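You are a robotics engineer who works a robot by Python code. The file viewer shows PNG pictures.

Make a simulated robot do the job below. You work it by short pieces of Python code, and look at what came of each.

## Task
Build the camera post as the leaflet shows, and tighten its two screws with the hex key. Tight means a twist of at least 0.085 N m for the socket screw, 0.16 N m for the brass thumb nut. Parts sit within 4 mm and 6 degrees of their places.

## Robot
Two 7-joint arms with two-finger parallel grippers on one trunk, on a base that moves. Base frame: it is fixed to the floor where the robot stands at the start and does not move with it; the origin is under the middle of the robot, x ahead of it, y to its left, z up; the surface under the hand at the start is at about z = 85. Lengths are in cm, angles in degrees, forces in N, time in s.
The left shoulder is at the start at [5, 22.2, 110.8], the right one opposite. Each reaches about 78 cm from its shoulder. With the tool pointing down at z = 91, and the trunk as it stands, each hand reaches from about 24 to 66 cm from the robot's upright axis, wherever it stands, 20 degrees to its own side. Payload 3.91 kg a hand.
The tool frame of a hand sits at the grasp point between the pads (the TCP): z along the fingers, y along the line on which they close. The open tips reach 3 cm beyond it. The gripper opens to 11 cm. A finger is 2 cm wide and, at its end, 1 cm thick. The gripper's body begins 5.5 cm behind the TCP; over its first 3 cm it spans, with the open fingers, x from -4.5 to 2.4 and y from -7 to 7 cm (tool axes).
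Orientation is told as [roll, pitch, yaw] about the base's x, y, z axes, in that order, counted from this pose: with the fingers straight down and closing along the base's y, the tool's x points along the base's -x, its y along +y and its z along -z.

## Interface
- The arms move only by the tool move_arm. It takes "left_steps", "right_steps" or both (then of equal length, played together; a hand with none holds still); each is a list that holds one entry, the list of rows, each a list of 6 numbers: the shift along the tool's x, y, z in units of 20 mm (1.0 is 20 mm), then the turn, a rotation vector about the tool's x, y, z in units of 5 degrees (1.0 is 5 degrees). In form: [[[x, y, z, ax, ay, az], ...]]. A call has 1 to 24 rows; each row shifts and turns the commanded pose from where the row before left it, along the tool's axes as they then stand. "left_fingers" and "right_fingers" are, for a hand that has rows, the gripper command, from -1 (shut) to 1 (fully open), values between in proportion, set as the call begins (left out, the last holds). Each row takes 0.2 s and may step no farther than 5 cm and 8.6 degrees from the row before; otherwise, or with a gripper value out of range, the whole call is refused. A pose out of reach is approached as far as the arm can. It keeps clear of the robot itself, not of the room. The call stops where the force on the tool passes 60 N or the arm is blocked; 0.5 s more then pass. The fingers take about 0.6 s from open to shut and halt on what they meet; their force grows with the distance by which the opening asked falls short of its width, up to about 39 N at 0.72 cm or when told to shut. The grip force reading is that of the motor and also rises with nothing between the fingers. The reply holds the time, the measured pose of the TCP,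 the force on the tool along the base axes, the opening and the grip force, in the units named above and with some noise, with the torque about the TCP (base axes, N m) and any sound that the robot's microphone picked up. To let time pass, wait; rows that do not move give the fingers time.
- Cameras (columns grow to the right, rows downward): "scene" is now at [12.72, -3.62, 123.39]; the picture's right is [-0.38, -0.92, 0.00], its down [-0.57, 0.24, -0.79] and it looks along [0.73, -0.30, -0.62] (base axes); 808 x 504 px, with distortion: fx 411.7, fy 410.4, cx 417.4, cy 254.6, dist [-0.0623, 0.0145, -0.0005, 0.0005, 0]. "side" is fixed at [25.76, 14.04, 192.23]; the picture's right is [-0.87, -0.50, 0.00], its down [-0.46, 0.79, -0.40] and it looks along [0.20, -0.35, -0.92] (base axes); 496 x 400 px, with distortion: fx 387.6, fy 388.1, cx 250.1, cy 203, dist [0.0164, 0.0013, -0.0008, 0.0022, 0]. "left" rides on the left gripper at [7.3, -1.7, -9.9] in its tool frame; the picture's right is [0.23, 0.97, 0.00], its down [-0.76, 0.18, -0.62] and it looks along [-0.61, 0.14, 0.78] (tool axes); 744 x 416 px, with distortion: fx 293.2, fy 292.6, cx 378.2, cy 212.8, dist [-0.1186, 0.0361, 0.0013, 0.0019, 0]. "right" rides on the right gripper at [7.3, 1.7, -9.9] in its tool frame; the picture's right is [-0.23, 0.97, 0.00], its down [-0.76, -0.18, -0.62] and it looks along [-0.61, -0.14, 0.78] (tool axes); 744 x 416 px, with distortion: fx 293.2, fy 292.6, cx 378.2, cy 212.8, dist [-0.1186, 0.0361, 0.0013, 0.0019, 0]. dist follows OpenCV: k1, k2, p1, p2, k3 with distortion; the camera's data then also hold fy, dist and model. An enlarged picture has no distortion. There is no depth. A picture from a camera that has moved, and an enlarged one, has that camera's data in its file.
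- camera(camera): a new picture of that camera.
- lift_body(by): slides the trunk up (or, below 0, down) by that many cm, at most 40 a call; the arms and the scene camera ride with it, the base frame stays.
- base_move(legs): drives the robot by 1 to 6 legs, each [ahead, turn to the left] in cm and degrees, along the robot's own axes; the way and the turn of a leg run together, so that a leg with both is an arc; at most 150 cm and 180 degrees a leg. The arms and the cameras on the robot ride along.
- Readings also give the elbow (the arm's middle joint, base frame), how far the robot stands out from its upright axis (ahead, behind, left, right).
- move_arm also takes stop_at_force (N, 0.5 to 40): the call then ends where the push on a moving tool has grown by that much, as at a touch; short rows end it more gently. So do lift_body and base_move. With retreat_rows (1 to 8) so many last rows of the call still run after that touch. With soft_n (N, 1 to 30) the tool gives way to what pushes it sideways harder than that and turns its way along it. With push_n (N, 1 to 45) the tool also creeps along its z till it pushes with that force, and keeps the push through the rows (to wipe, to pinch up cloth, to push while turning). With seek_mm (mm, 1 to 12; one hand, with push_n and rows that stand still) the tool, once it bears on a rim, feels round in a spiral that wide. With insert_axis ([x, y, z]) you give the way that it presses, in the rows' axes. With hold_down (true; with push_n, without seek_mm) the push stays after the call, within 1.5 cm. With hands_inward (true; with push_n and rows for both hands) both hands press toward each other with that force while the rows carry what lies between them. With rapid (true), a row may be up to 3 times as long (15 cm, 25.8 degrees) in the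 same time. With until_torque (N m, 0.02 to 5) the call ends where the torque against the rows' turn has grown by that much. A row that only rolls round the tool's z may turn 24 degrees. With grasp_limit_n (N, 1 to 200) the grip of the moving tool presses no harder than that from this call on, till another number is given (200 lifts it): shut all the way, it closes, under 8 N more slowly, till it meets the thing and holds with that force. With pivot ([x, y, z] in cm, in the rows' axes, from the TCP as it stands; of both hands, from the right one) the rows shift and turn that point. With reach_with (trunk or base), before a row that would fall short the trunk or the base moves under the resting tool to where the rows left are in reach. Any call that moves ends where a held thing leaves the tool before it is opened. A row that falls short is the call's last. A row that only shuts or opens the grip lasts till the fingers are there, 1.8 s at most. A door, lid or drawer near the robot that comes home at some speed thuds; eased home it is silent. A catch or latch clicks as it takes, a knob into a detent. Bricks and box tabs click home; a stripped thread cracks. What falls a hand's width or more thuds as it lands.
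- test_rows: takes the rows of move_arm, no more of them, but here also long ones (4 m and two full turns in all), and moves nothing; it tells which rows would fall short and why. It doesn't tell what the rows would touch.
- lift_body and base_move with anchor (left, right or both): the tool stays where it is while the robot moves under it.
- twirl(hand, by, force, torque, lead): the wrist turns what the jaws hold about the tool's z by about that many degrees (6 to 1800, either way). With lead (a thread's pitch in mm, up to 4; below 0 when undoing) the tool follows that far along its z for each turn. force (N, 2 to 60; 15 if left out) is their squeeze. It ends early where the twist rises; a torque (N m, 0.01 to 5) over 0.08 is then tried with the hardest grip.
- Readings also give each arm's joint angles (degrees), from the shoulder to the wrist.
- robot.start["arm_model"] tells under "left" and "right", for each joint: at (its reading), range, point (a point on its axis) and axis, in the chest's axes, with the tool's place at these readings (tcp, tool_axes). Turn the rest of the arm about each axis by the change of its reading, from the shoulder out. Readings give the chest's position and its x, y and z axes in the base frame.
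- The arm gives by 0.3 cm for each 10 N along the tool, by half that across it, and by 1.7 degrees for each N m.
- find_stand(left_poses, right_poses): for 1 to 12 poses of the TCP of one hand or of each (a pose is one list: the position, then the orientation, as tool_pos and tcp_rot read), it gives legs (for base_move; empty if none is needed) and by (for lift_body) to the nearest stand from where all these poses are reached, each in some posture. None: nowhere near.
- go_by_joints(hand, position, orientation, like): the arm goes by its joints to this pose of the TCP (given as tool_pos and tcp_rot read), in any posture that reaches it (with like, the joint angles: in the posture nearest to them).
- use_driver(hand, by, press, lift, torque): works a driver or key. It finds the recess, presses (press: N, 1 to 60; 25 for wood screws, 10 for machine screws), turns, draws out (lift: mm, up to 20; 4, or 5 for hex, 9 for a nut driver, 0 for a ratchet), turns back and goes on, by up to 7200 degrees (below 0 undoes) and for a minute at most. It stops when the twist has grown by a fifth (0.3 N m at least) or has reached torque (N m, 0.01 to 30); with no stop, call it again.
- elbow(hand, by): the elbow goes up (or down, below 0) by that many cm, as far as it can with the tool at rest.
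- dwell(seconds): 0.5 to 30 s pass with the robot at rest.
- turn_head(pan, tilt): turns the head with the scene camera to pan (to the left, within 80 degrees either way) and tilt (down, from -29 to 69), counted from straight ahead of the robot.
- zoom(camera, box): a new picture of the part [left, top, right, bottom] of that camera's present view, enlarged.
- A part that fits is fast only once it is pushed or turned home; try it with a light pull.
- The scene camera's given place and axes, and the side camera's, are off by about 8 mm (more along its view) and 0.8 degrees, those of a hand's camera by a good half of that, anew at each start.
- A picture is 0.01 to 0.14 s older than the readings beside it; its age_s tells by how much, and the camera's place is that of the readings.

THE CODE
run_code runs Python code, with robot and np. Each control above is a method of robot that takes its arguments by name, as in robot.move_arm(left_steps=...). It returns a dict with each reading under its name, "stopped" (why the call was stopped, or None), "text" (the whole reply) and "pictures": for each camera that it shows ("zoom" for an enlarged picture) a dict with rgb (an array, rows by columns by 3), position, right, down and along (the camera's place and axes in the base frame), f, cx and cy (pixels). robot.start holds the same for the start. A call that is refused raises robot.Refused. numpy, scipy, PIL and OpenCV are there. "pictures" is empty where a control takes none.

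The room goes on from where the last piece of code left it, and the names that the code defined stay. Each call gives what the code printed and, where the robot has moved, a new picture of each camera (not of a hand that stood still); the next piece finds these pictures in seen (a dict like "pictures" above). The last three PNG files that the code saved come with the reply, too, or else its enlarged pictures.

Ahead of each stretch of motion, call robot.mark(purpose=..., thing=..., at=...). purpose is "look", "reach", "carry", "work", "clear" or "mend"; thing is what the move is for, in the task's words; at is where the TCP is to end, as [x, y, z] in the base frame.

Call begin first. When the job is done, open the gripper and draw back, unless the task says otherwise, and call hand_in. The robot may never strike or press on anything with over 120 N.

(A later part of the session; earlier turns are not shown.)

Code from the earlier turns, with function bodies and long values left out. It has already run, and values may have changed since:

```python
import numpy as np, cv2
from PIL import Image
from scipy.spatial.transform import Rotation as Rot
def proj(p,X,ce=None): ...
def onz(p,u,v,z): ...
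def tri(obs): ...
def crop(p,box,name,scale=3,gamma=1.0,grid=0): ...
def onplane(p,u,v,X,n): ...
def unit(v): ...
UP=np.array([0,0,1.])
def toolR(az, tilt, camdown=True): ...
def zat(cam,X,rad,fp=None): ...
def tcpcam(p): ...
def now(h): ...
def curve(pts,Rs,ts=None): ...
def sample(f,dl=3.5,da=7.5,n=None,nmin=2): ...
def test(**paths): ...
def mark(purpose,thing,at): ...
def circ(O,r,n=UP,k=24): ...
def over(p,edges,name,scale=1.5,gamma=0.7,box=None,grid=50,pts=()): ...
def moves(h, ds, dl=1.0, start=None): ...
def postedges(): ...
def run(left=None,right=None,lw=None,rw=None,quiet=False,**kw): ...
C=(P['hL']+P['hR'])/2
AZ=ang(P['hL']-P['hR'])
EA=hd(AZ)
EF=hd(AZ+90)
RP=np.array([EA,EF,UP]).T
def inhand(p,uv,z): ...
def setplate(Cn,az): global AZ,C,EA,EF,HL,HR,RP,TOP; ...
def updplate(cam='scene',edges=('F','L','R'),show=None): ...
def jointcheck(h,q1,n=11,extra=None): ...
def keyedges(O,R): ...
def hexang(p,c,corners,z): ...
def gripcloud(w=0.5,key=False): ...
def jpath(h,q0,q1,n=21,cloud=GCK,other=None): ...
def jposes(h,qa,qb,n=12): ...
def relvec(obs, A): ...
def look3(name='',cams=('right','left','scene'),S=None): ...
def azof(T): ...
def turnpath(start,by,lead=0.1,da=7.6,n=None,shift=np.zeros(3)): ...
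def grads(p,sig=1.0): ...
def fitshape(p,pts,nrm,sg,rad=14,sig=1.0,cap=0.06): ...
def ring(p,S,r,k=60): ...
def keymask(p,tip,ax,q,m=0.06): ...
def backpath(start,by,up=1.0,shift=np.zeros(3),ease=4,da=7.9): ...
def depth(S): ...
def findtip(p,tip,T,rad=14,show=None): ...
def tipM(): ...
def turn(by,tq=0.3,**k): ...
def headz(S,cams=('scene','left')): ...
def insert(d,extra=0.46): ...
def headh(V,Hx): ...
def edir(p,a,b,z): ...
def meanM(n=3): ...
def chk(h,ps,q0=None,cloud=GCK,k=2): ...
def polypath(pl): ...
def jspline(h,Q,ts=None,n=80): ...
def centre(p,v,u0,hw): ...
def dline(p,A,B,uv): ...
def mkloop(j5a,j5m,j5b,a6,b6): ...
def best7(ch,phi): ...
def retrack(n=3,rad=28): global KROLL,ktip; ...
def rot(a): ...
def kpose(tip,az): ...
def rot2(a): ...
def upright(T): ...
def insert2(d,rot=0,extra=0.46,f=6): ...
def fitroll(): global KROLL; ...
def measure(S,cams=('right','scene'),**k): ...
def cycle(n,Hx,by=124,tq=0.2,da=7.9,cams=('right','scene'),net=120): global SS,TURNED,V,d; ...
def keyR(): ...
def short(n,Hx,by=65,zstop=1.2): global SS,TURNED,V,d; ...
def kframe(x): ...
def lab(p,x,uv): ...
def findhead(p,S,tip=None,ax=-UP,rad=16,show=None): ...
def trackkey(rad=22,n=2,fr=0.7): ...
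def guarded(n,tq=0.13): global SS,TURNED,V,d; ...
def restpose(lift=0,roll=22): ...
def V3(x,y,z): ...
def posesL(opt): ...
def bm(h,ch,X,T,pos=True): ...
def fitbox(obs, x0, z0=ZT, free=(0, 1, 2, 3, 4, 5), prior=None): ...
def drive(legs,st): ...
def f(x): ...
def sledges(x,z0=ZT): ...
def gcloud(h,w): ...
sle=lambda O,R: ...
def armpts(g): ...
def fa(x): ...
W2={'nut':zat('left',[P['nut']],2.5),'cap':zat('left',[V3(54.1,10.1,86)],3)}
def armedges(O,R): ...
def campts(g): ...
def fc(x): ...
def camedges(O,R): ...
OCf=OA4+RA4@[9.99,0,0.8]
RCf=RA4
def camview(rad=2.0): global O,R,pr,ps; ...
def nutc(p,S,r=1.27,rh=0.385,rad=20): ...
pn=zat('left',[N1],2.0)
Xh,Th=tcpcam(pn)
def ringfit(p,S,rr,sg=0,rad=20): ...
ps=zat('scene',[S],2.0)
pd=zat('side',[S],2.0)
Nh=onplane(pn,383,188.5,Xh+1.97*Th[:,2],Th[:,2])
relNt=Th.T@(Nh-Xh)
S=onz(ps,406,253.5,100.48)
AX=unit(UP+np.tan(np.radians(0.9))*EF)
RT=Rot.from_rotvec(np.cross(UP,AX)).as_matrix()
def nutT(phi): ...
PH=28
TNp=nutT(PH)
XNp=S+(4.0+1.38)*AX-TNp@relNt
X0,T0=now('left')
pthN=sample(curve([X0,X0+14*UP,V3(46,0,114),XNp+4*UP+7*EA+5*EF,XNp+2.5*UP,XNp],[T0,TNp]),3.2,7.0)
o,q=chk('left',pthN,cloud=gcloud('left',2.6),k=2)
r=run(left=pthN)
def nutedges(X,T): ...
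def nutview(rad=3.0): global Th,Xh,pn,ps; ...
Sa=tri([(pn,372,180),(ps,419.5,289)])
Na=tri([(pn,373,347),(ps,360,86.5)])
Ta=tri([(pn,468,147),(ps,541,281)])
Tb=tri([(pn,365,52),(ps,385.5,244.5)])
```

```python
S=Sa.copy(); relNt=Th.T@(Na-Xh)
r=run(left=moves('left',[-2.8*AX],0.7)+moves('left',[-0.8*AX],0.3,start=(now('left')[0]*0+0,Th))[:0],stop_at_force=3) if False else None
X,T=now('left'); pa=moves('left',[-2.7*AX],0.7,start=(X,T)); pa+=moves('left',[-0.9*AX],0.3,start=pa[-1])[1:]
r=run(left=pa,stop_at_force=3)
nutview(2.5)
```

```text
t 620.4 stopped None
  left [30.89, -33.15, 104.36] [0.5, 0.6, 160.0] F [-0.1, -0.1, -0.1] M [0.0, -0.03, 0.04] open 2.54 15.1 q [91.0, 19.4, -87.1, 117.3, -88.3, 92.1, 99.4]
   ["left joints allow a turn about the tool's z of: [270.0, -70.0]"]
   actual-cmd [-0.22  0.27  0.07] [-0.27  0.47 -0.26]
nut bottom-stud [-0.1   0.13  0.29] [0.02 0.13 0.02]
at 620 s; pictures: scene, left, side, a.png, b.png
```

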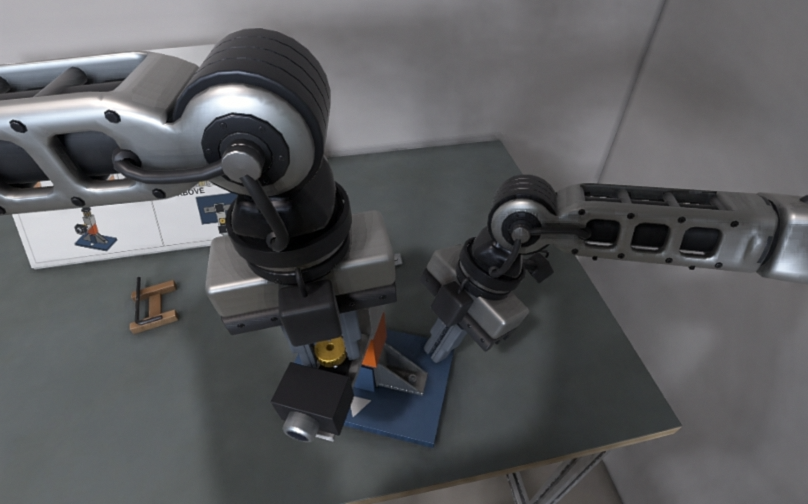

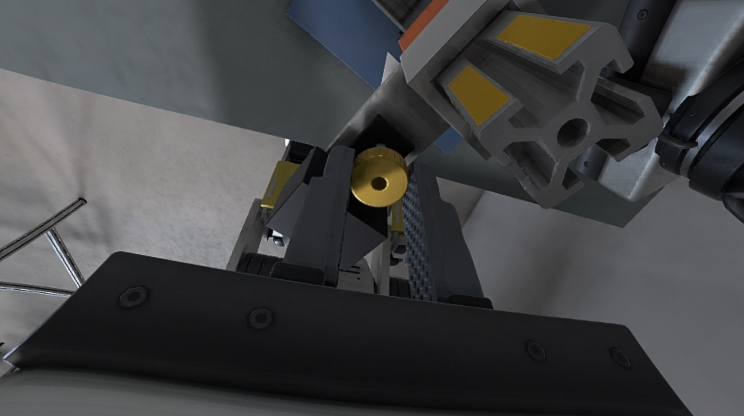

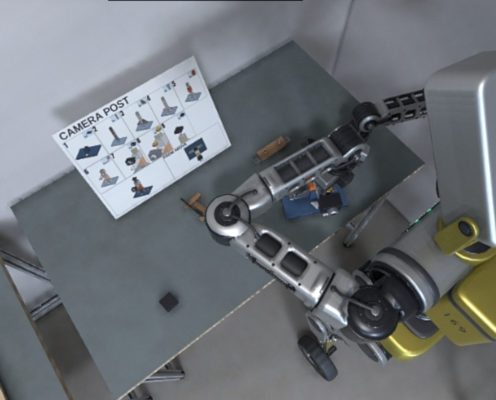

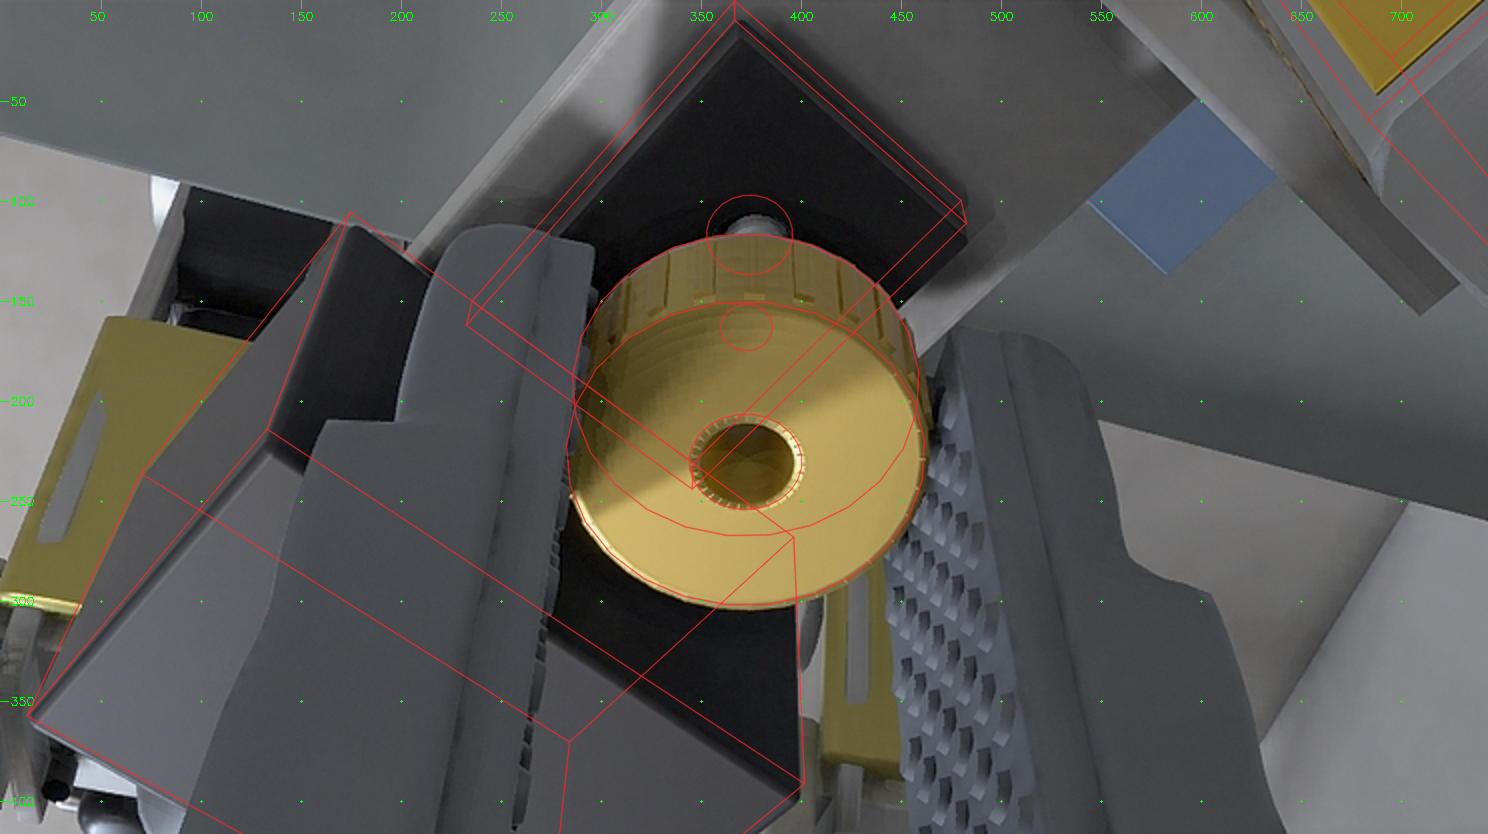

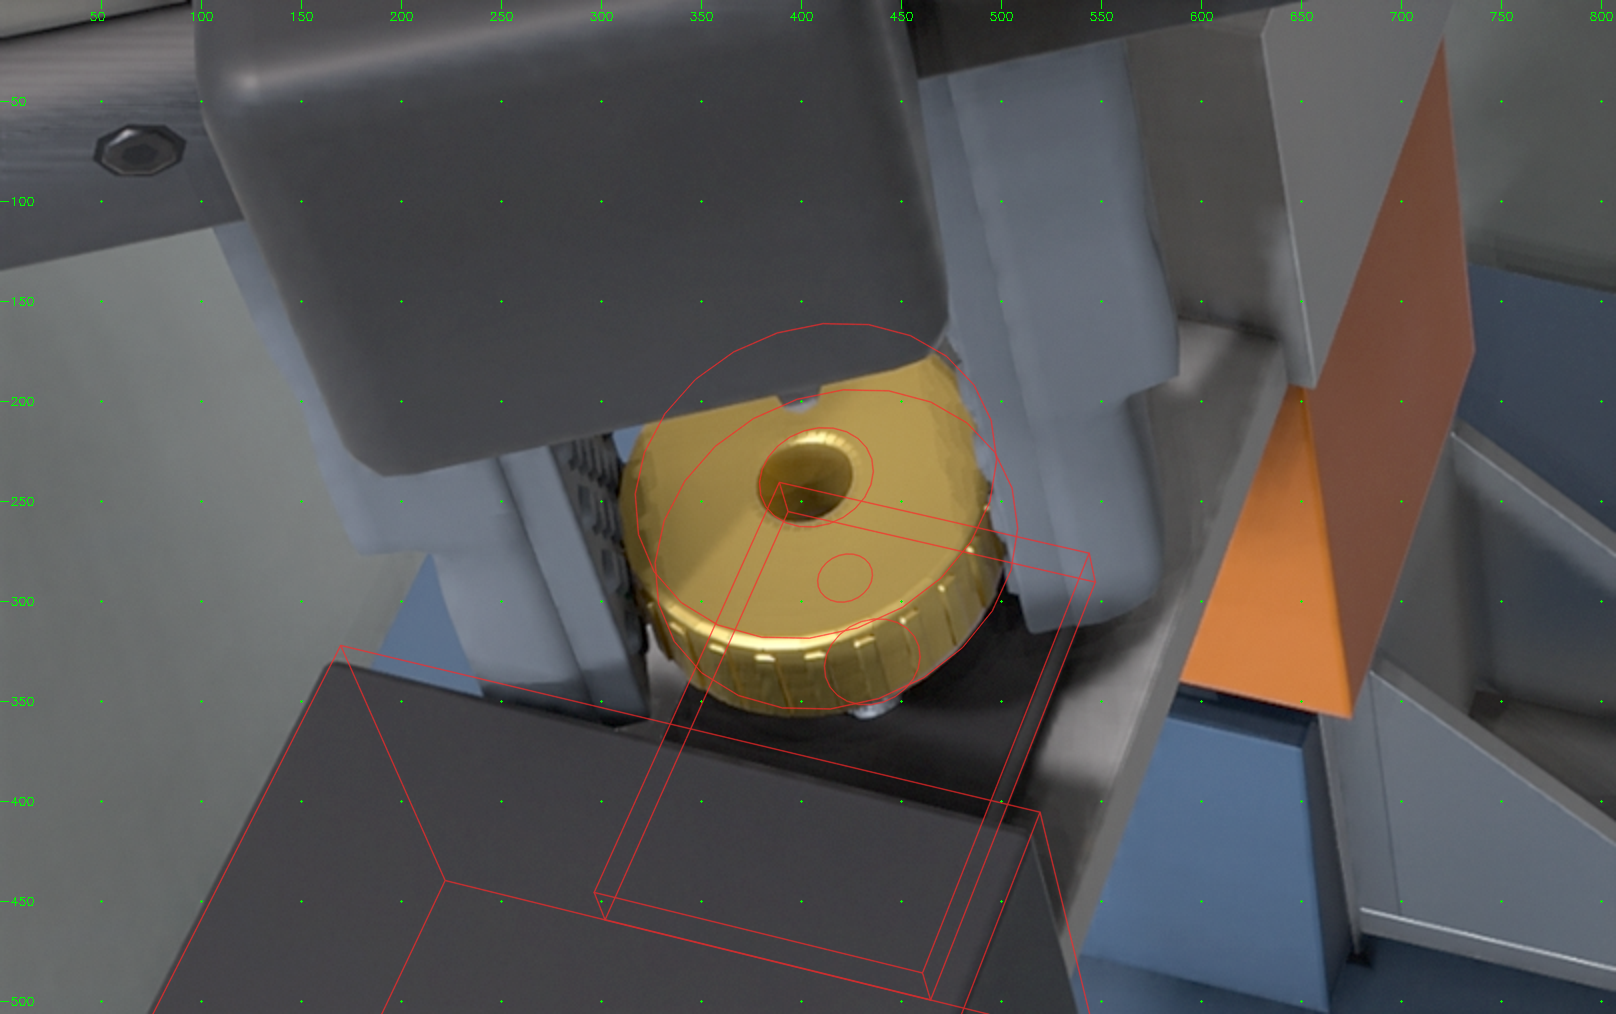

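```python
crop(pn,(320,0,500,150),'a.png',6,0.5,10); crop(W2['hov'][0],(320,30,500,200),'b.png',6,0.5,10)
dl_=np.mean([np.array([370.5,19.5])-proj(pn,Tb),np.array([483,120])-proj(pn,Ta)],0); print(dl_, np.array([370.5,19.5])-proj(pn,Tb), np.array([365,52])-proj(W2['hov'][0],Tb),np.array([468,147])-proj(W2['hov'][0],Ta))
ref=onz(W2['hov'][1],672,358,92.1); ds_=np.array([675,358])-proj(ps,ref); print(ds_)
d=relvec([(pn,proj(pn,S)+dl_,(373,230.5)),(ps,proj(ps,S)+ds_,(403.5,239.5))],S); e=d-AX*(d@AX); print(e@RP)
```

```text
[ 4.99 -1.68] [ 6.05 -1.94] [0.4  0.03] [-0.63 -0.03]
[0.51 0.4 ]
rel (EA,EF,up) [-0.06  0.2   1.7 ] res [-0.2 -0.   0.2 -0.1]
[-0.06  0.17 -0.  ]
at 620 s; pictures: a.png, b.png
```

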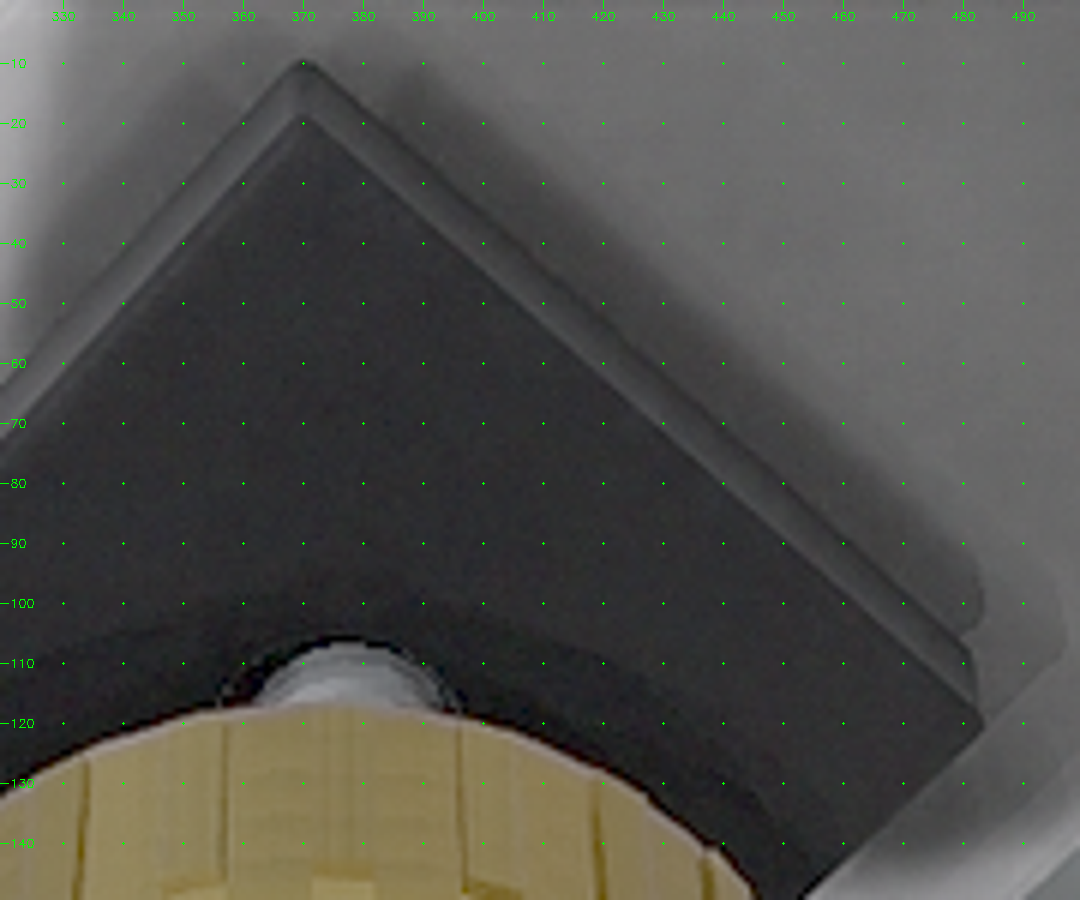

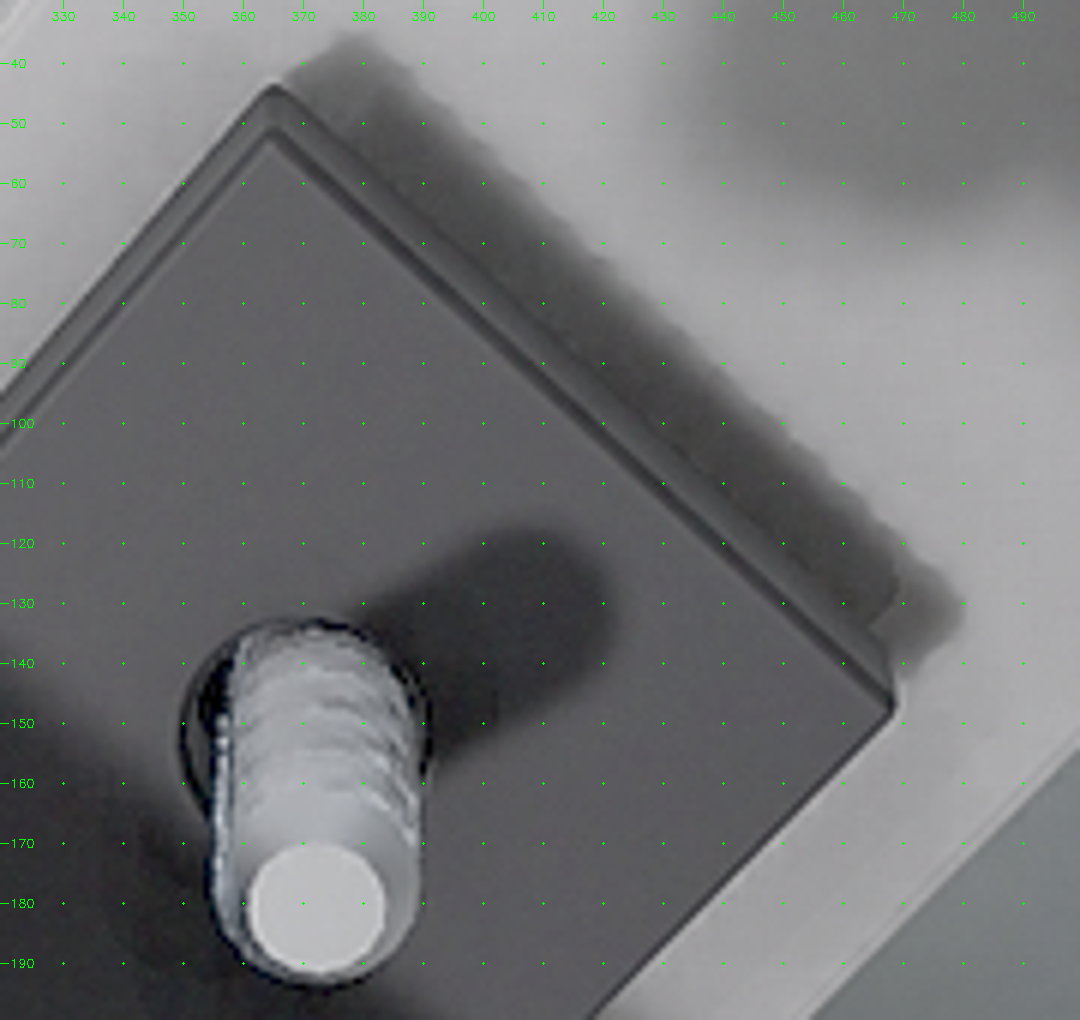

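```python
r=run(left=moves('left',[-e-0.12*AX,-1.2*AX],0.12),stop_at_force=3)
nutview(2.5)
```

```text
t 623.5 stopped stopped in row 12 (left hand): the force on the tool changed by as much as was asked; the commanded pose now lies on the row's line, as far along as the tool got
  left [30.98, -33.35, 103.14] [0.5, 0.6, 159.9] F [-0.1, 0.1, -1.0] M [0.04, 0.01, -0.01] open 2.54 15.6 q [89.8, 19.3, -88.3, 116.8, -90.1, 91.2, 99.0]
   ["left joints allow a turn about the tool's z of: [270.0, -70.0]", "stopped in row 12 (left hand): the force on the tool changed by as much as was asked; the commanded pose now lies on the row's line, as far along as the tool got"]
nut bottom-stud [ 0.   -0.12 -0.87] [0.05 0.04 0.14]
at 624 s; pictures: scene, left, side, a.png, b.png
```

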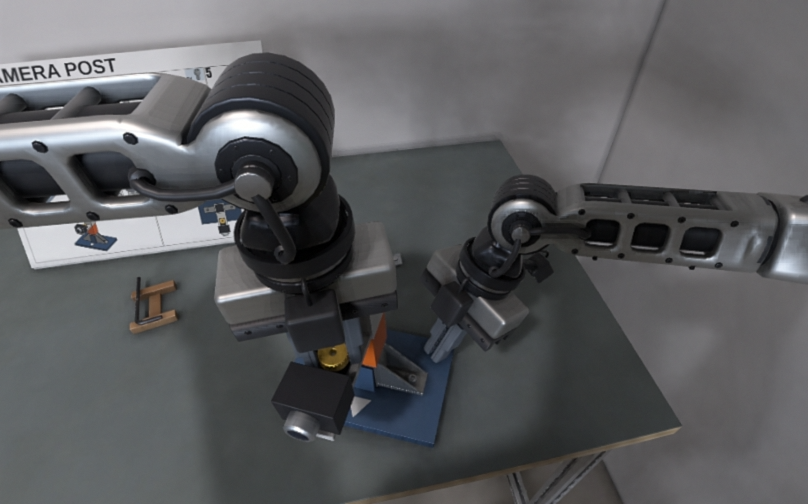

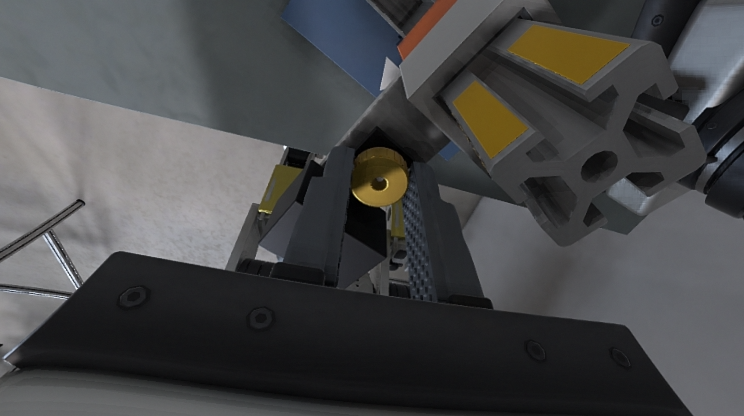

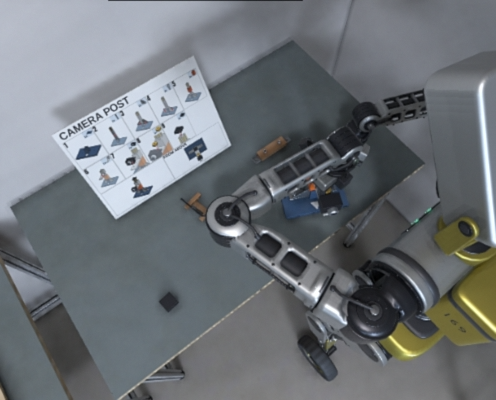

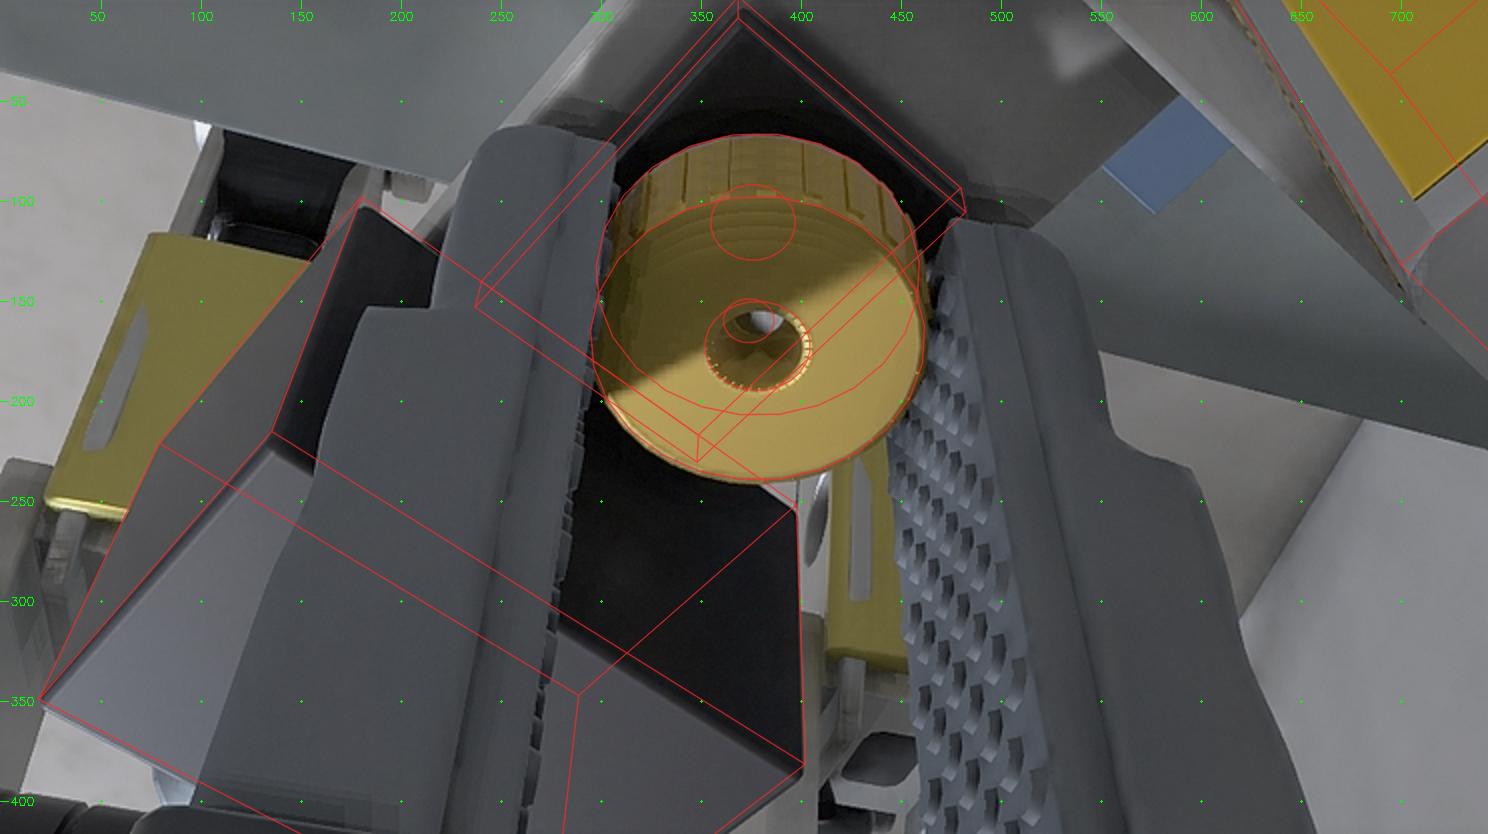

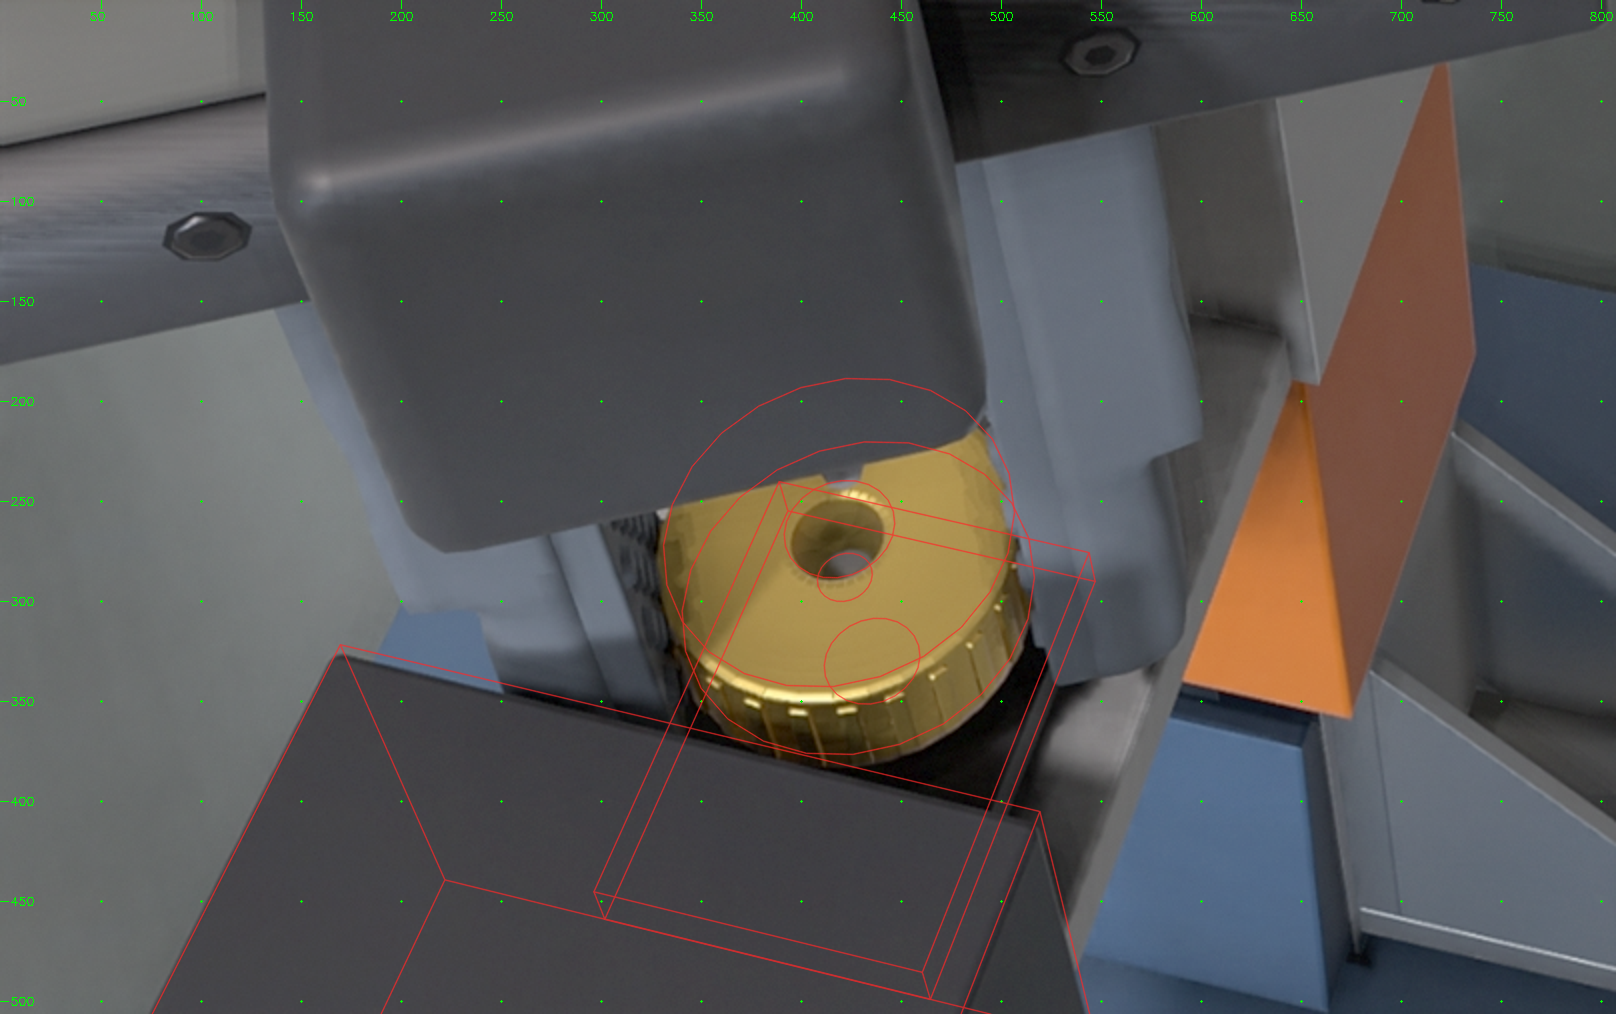

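```python
mark('work','brass thumb nut',now('left')[0]-0.4*AX)
def roll(a,n,dz=0.): return [[0,0,dz/2/n,0,0,a/5/n] for _ in range(n)]
def lst(r): return 'pos %s yaw %.1f F %s Mz %.2f w %.2f g %.0f'%(np.round((np.array(r['left_tool_pos'])-C)@RP,2),r['left_tcp_rot'][2],np.round(np.array(r['left_wrist_force'])@RP,1),r['left_ft_torque'][2],r['left_opening'],r['left_grasp_force'])
r=run(left=[[0.]*6]*3,push_n=4,quiet=True); print(lst(r))
r=run(left=roll(54,5),push_n=4,until_torque=0.15); print(lst(r)); print([l for l in r['text'].split('\n') if 'sound' in l or 'heard' in l])
nutview(2.5)
```

```text
pos [-0.03  6.12 16.67] yaw 159.9 F [1.4 1.6 4. ] Mz 0.04 w 2.54 g 15
t 625.7 stopped None
  left [31.04, -33.31, 103.1] [-0.4, 1.0, 105.8] F [-0.2, 1.6, 4.8] M [0.08, -0.04, 0.07] open 2.54 15.5 q [89.6, 19.4, -88.2, 117.0, -90.4, 91.4, 45.0]
   ["left joints allow a turn about the tool's z of: [210.0, -120.0]"]
pos [ 0.05  6.07 16.65] yaw 105.8 F [0.9 1.3 4.8] Mz 0.07 w 2.54 g 16
[]
nut bottom-stud [-0.04  0.01 -0.94] [  0.02  -0.88 -54.  ]
at 626 s; pictures: scene, left, side, a.png, b.png
```

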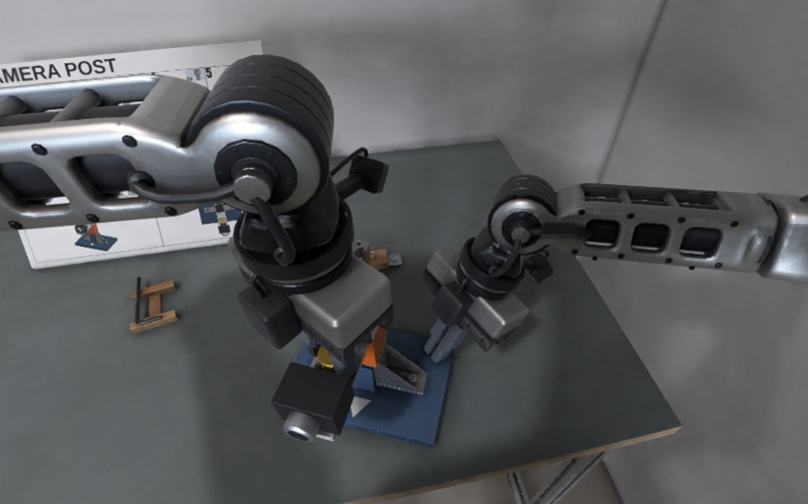

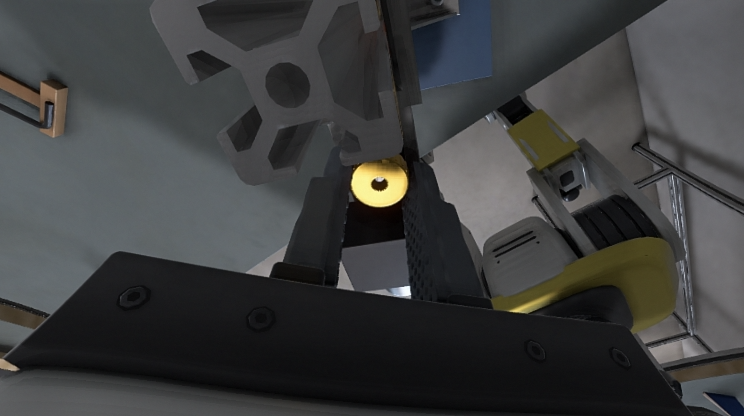

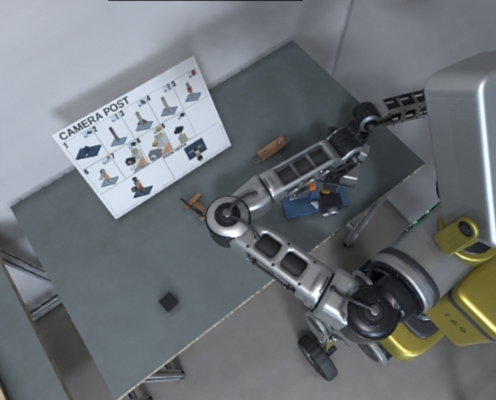

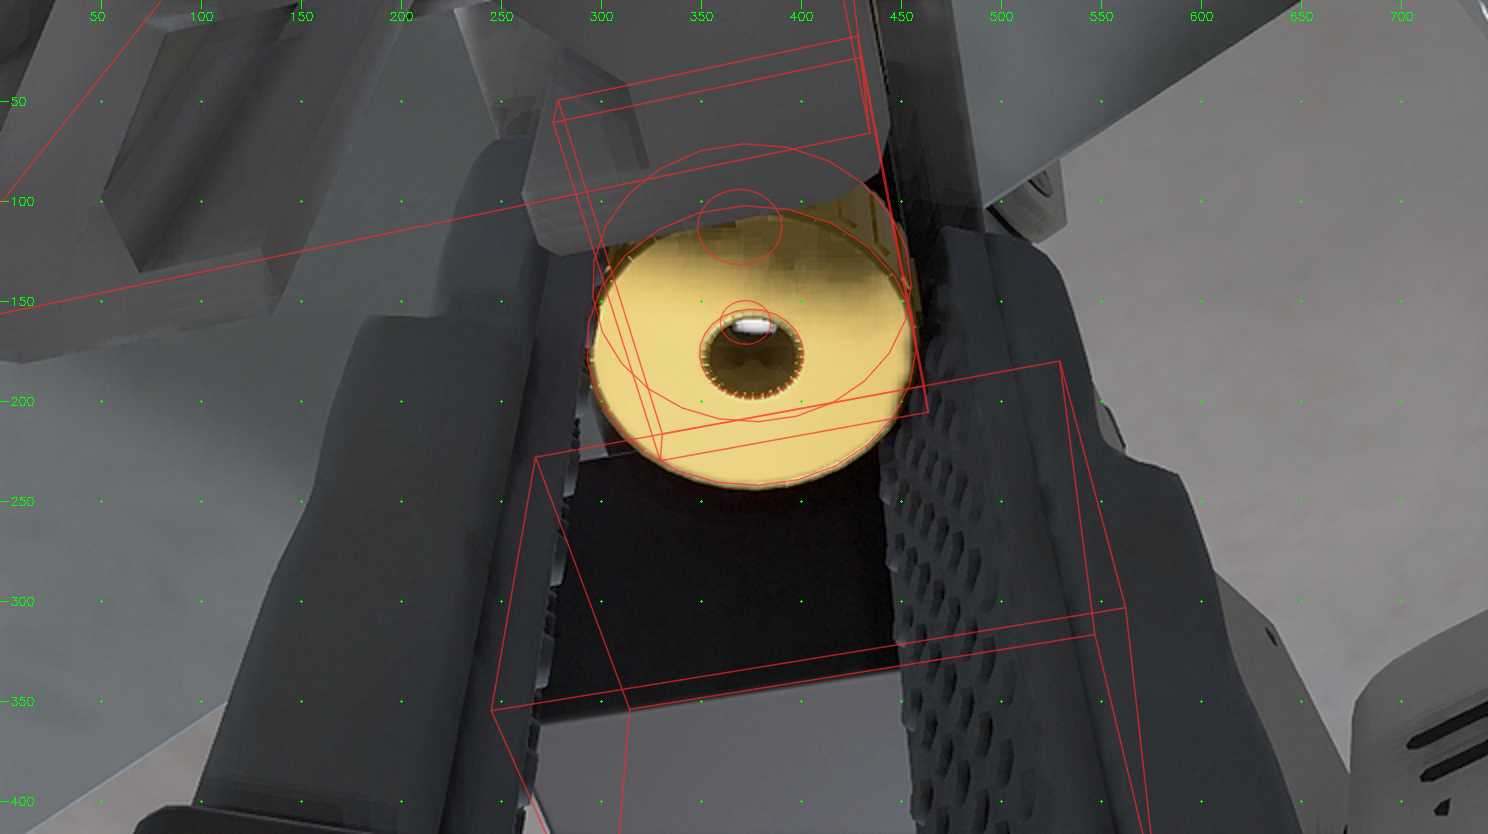

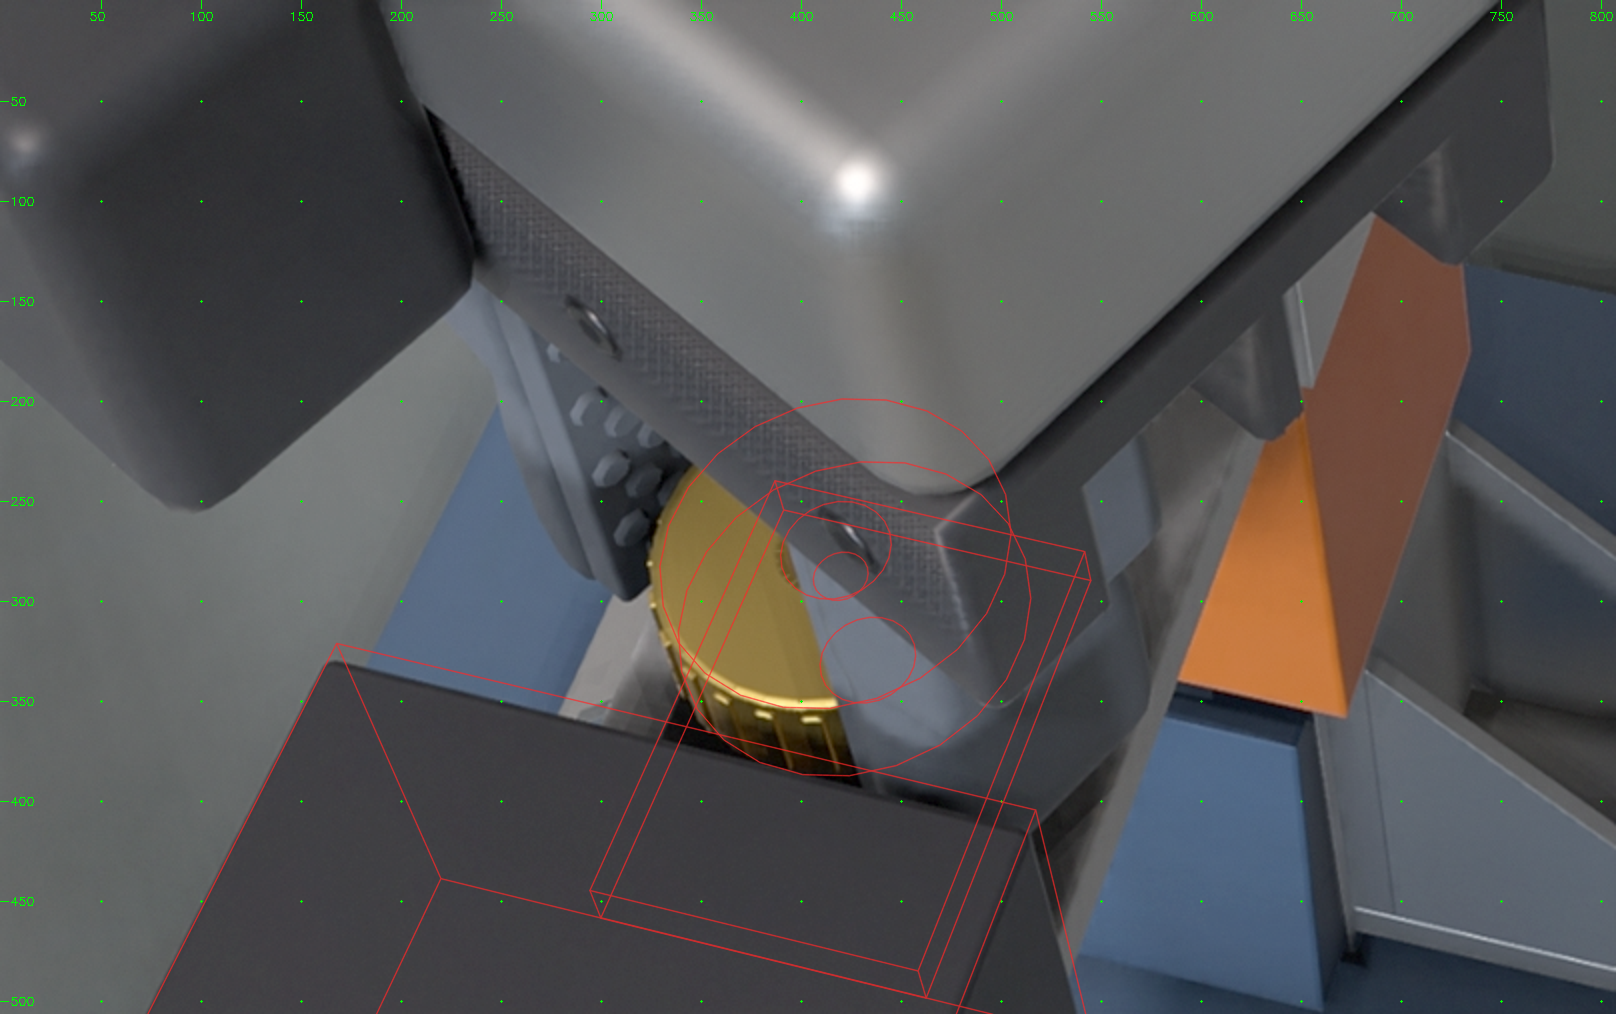

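```python
NST=1; LOG=[]
def back(a=54):
    r=run(left=[[0.]*6]+roll(-a,3),lw=3.2,quiet=True); return r
def stroke(a=54,ut=0.14,n=3,w=2.25):
    global NST
    r=run(left=[[0.]*6]+roll(a,n),lw=w,grasp_limit_n=200,until_torque=ut,quiet=True); NST+=1; return r
def holepic():
    X,T=now('left'); N=X+T@[0.05,0,2.1]; o=zat('left',[N],1.0); return o
hp=[]
for i in range(6):
    r=back(); a=lst(r)
    if r['stopped']: break
    if i==0: hp.append(holepic())
    r=stroke(); print(NST,'t%.1f'%r['time'],a[:32],'|',lst(r))
    if r['stopped']: break
hp.append(holepic())
Image.fromarray(np.vstack([np.asarray(p_['rgb']) for p_ in hp])).save('a.png')
```

```text
2 t629.2 pos [ 0.05  6.26 16.55] yaw 159. | pos [ 0.11  6.11 16.46] yaw 105.7 F [ 0.8 -1.2 -0.1] Mz 0.04 w 2.51 g 15
3 t632.3 pos [ 0.06  6.21 16.63] yaw 160. | pos [ 0.05  6.16 16.61] yaw 105.5 F [ 0.2 -1.5  0.3] Mz 0.01 w 2.51 g 12
4 t635.0 pos [-0.01  6.11 16.54] yaw 160. | pos [-0.04  6.13 16.51] yaw 105.6 F [ 1.5 -2.3  1.8] Mz 0.04 w 2.48 g 10
5 t638.5 pos [-0.03  6.14 16.49] yaw 159. | pos [-0.07  6.05 16.4 ] yaw 105.4 F [-0.5 -1.3  0.3] Mz 0.01 w 2.51 g 11
6 t641.1 pos [ 0.06  6.22 16.48] yaw 159. | pos [-0.    6.18 16.43] yaw 105.4 F [-1.1  0.4  1. ] Mz 0.01 w 2.52 g 15
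7 t644.0 pos [-0.02  6.16 16.46] yaw 159. | pos [-0.01  6.2  16.43] yaw 105.5 F [ 0.3 -0.9 -0.3] Mz 0.05 w 2.52 g 13
at 644 s; pictures: scene, side, a.png
```

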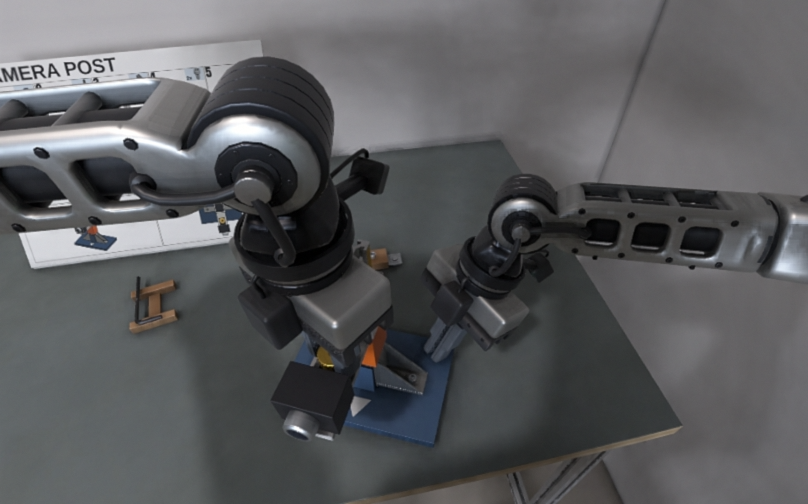

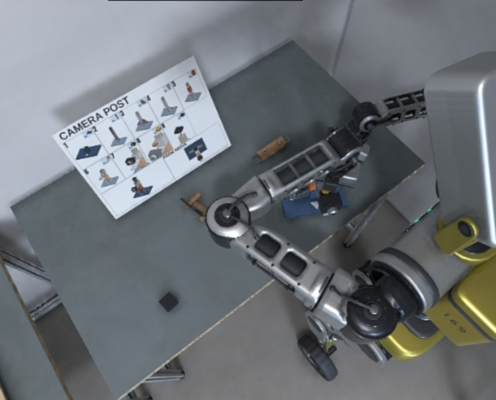

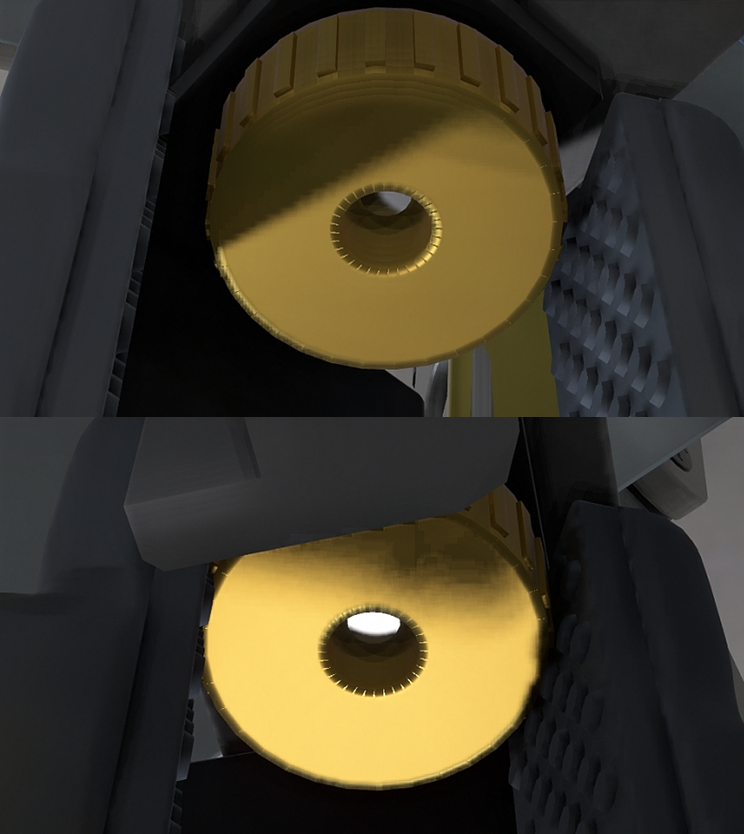

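```python
def many(n):
    global r
    for i in range(n):
        r=back(); a=lst(r)
        if r['stopped']: break
        r=stroke(); print(NST,'t%.1f'%r['time'],a[:32],'|',lst(r))
        if r['stopped'] or r['left_ft_torque'][2]>0.1 or r['left_tool_pos'][2]-C[2]<16.15: break
    hp.append(holepic()); Image.fromarray(np.vstack([np.asarray(p_['rgb']) for p_ in hp[-2:]])).save('a.png')
    print([l for l in r['text'].split('\n') if l.startswith('right_wrist') or 'press' in l])
many(10)
```

```text
8 t647.0 pos [-0.01  6.01 16.57] yaw 160. | pos [ 0.03  6.02 16.52] yaw 105.8 F [0.4 1.4 2.7] Mz 0.05 w 2.52 g 12
9 t650.0 pos [ 0.03  6.03 16.51] yaw 159. | pos [-0.07  6.06 16.46] yaw 105.4 F [-0.7  0.4 -0.1] Mz 0.02 w 2.50 g 10
10 t653.1 pos [-0.02  6.08 16.42] yaw 159. | pos [-0.06  6.01 16.35] yaw 105.7 F [ 0.5  0.1 -0.4] Mz 0.02 w 2.48 g 11
11 t656.0 pos [-0.02  6.08 16.43] yaw 159. | pos [ 0.04  6.07 16.44] yaw 105.6 F [-0.1  1.3  1.3] Mz 0.04 w 2.53 g 15
12 t659.0 pos [-0.02  6.06 16.39] yaw 160. | pos [ 0.03  6.09 16.4 ] yaw 105.5 F [-0.7 -0.6  0. ] Mz -0.01 w 2.52 g 13
13 t661.9 pos [ 0.03  6.06 16.44] yaw 159. | pos [-0.04  6.04 16.52] yaw 105.8 F [ 0.  -0.1  0.6] Mz 0.03 w 2.54 g 12
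14 t664.7 pos [ 0.08  6.04 16.44] yaw 160. | pos [ 0.12  5.96 16.49] yaw 105.4 F [-0.1  0.3  0.5] Mz 0.03 w 2.48 g 10
15 t667.5 pos [ 0.11  5.92 16.52] yaw 159. | pos [ 0.09  5.95 16.49] yaw 105.6 F [0.3 0.4 2.2] Mz 0.03 w 2.48 g 11
16 t670.5 pos [ 0.1   5.98 16.44] yaw 160. | pos [ 0.11  5.92 16.46] yaw 105.3 F [0.8 1.  0.2] Mz 0.02 w 2.52 g 15
17 t673.5 pos [ 0.15  5.92 16.49] yaw 160. | pos [ 0.07  5.95 16.47] yaw 106.0 F [ 0.4 -1.4  1.2] Mz 0.05 w 2.52 g 12
['right_wrist_force: [-2.8, -1.2, 12.5]', 'right_still pressing with: 12']
at 674 s; pictures: scene, side, a.png
```

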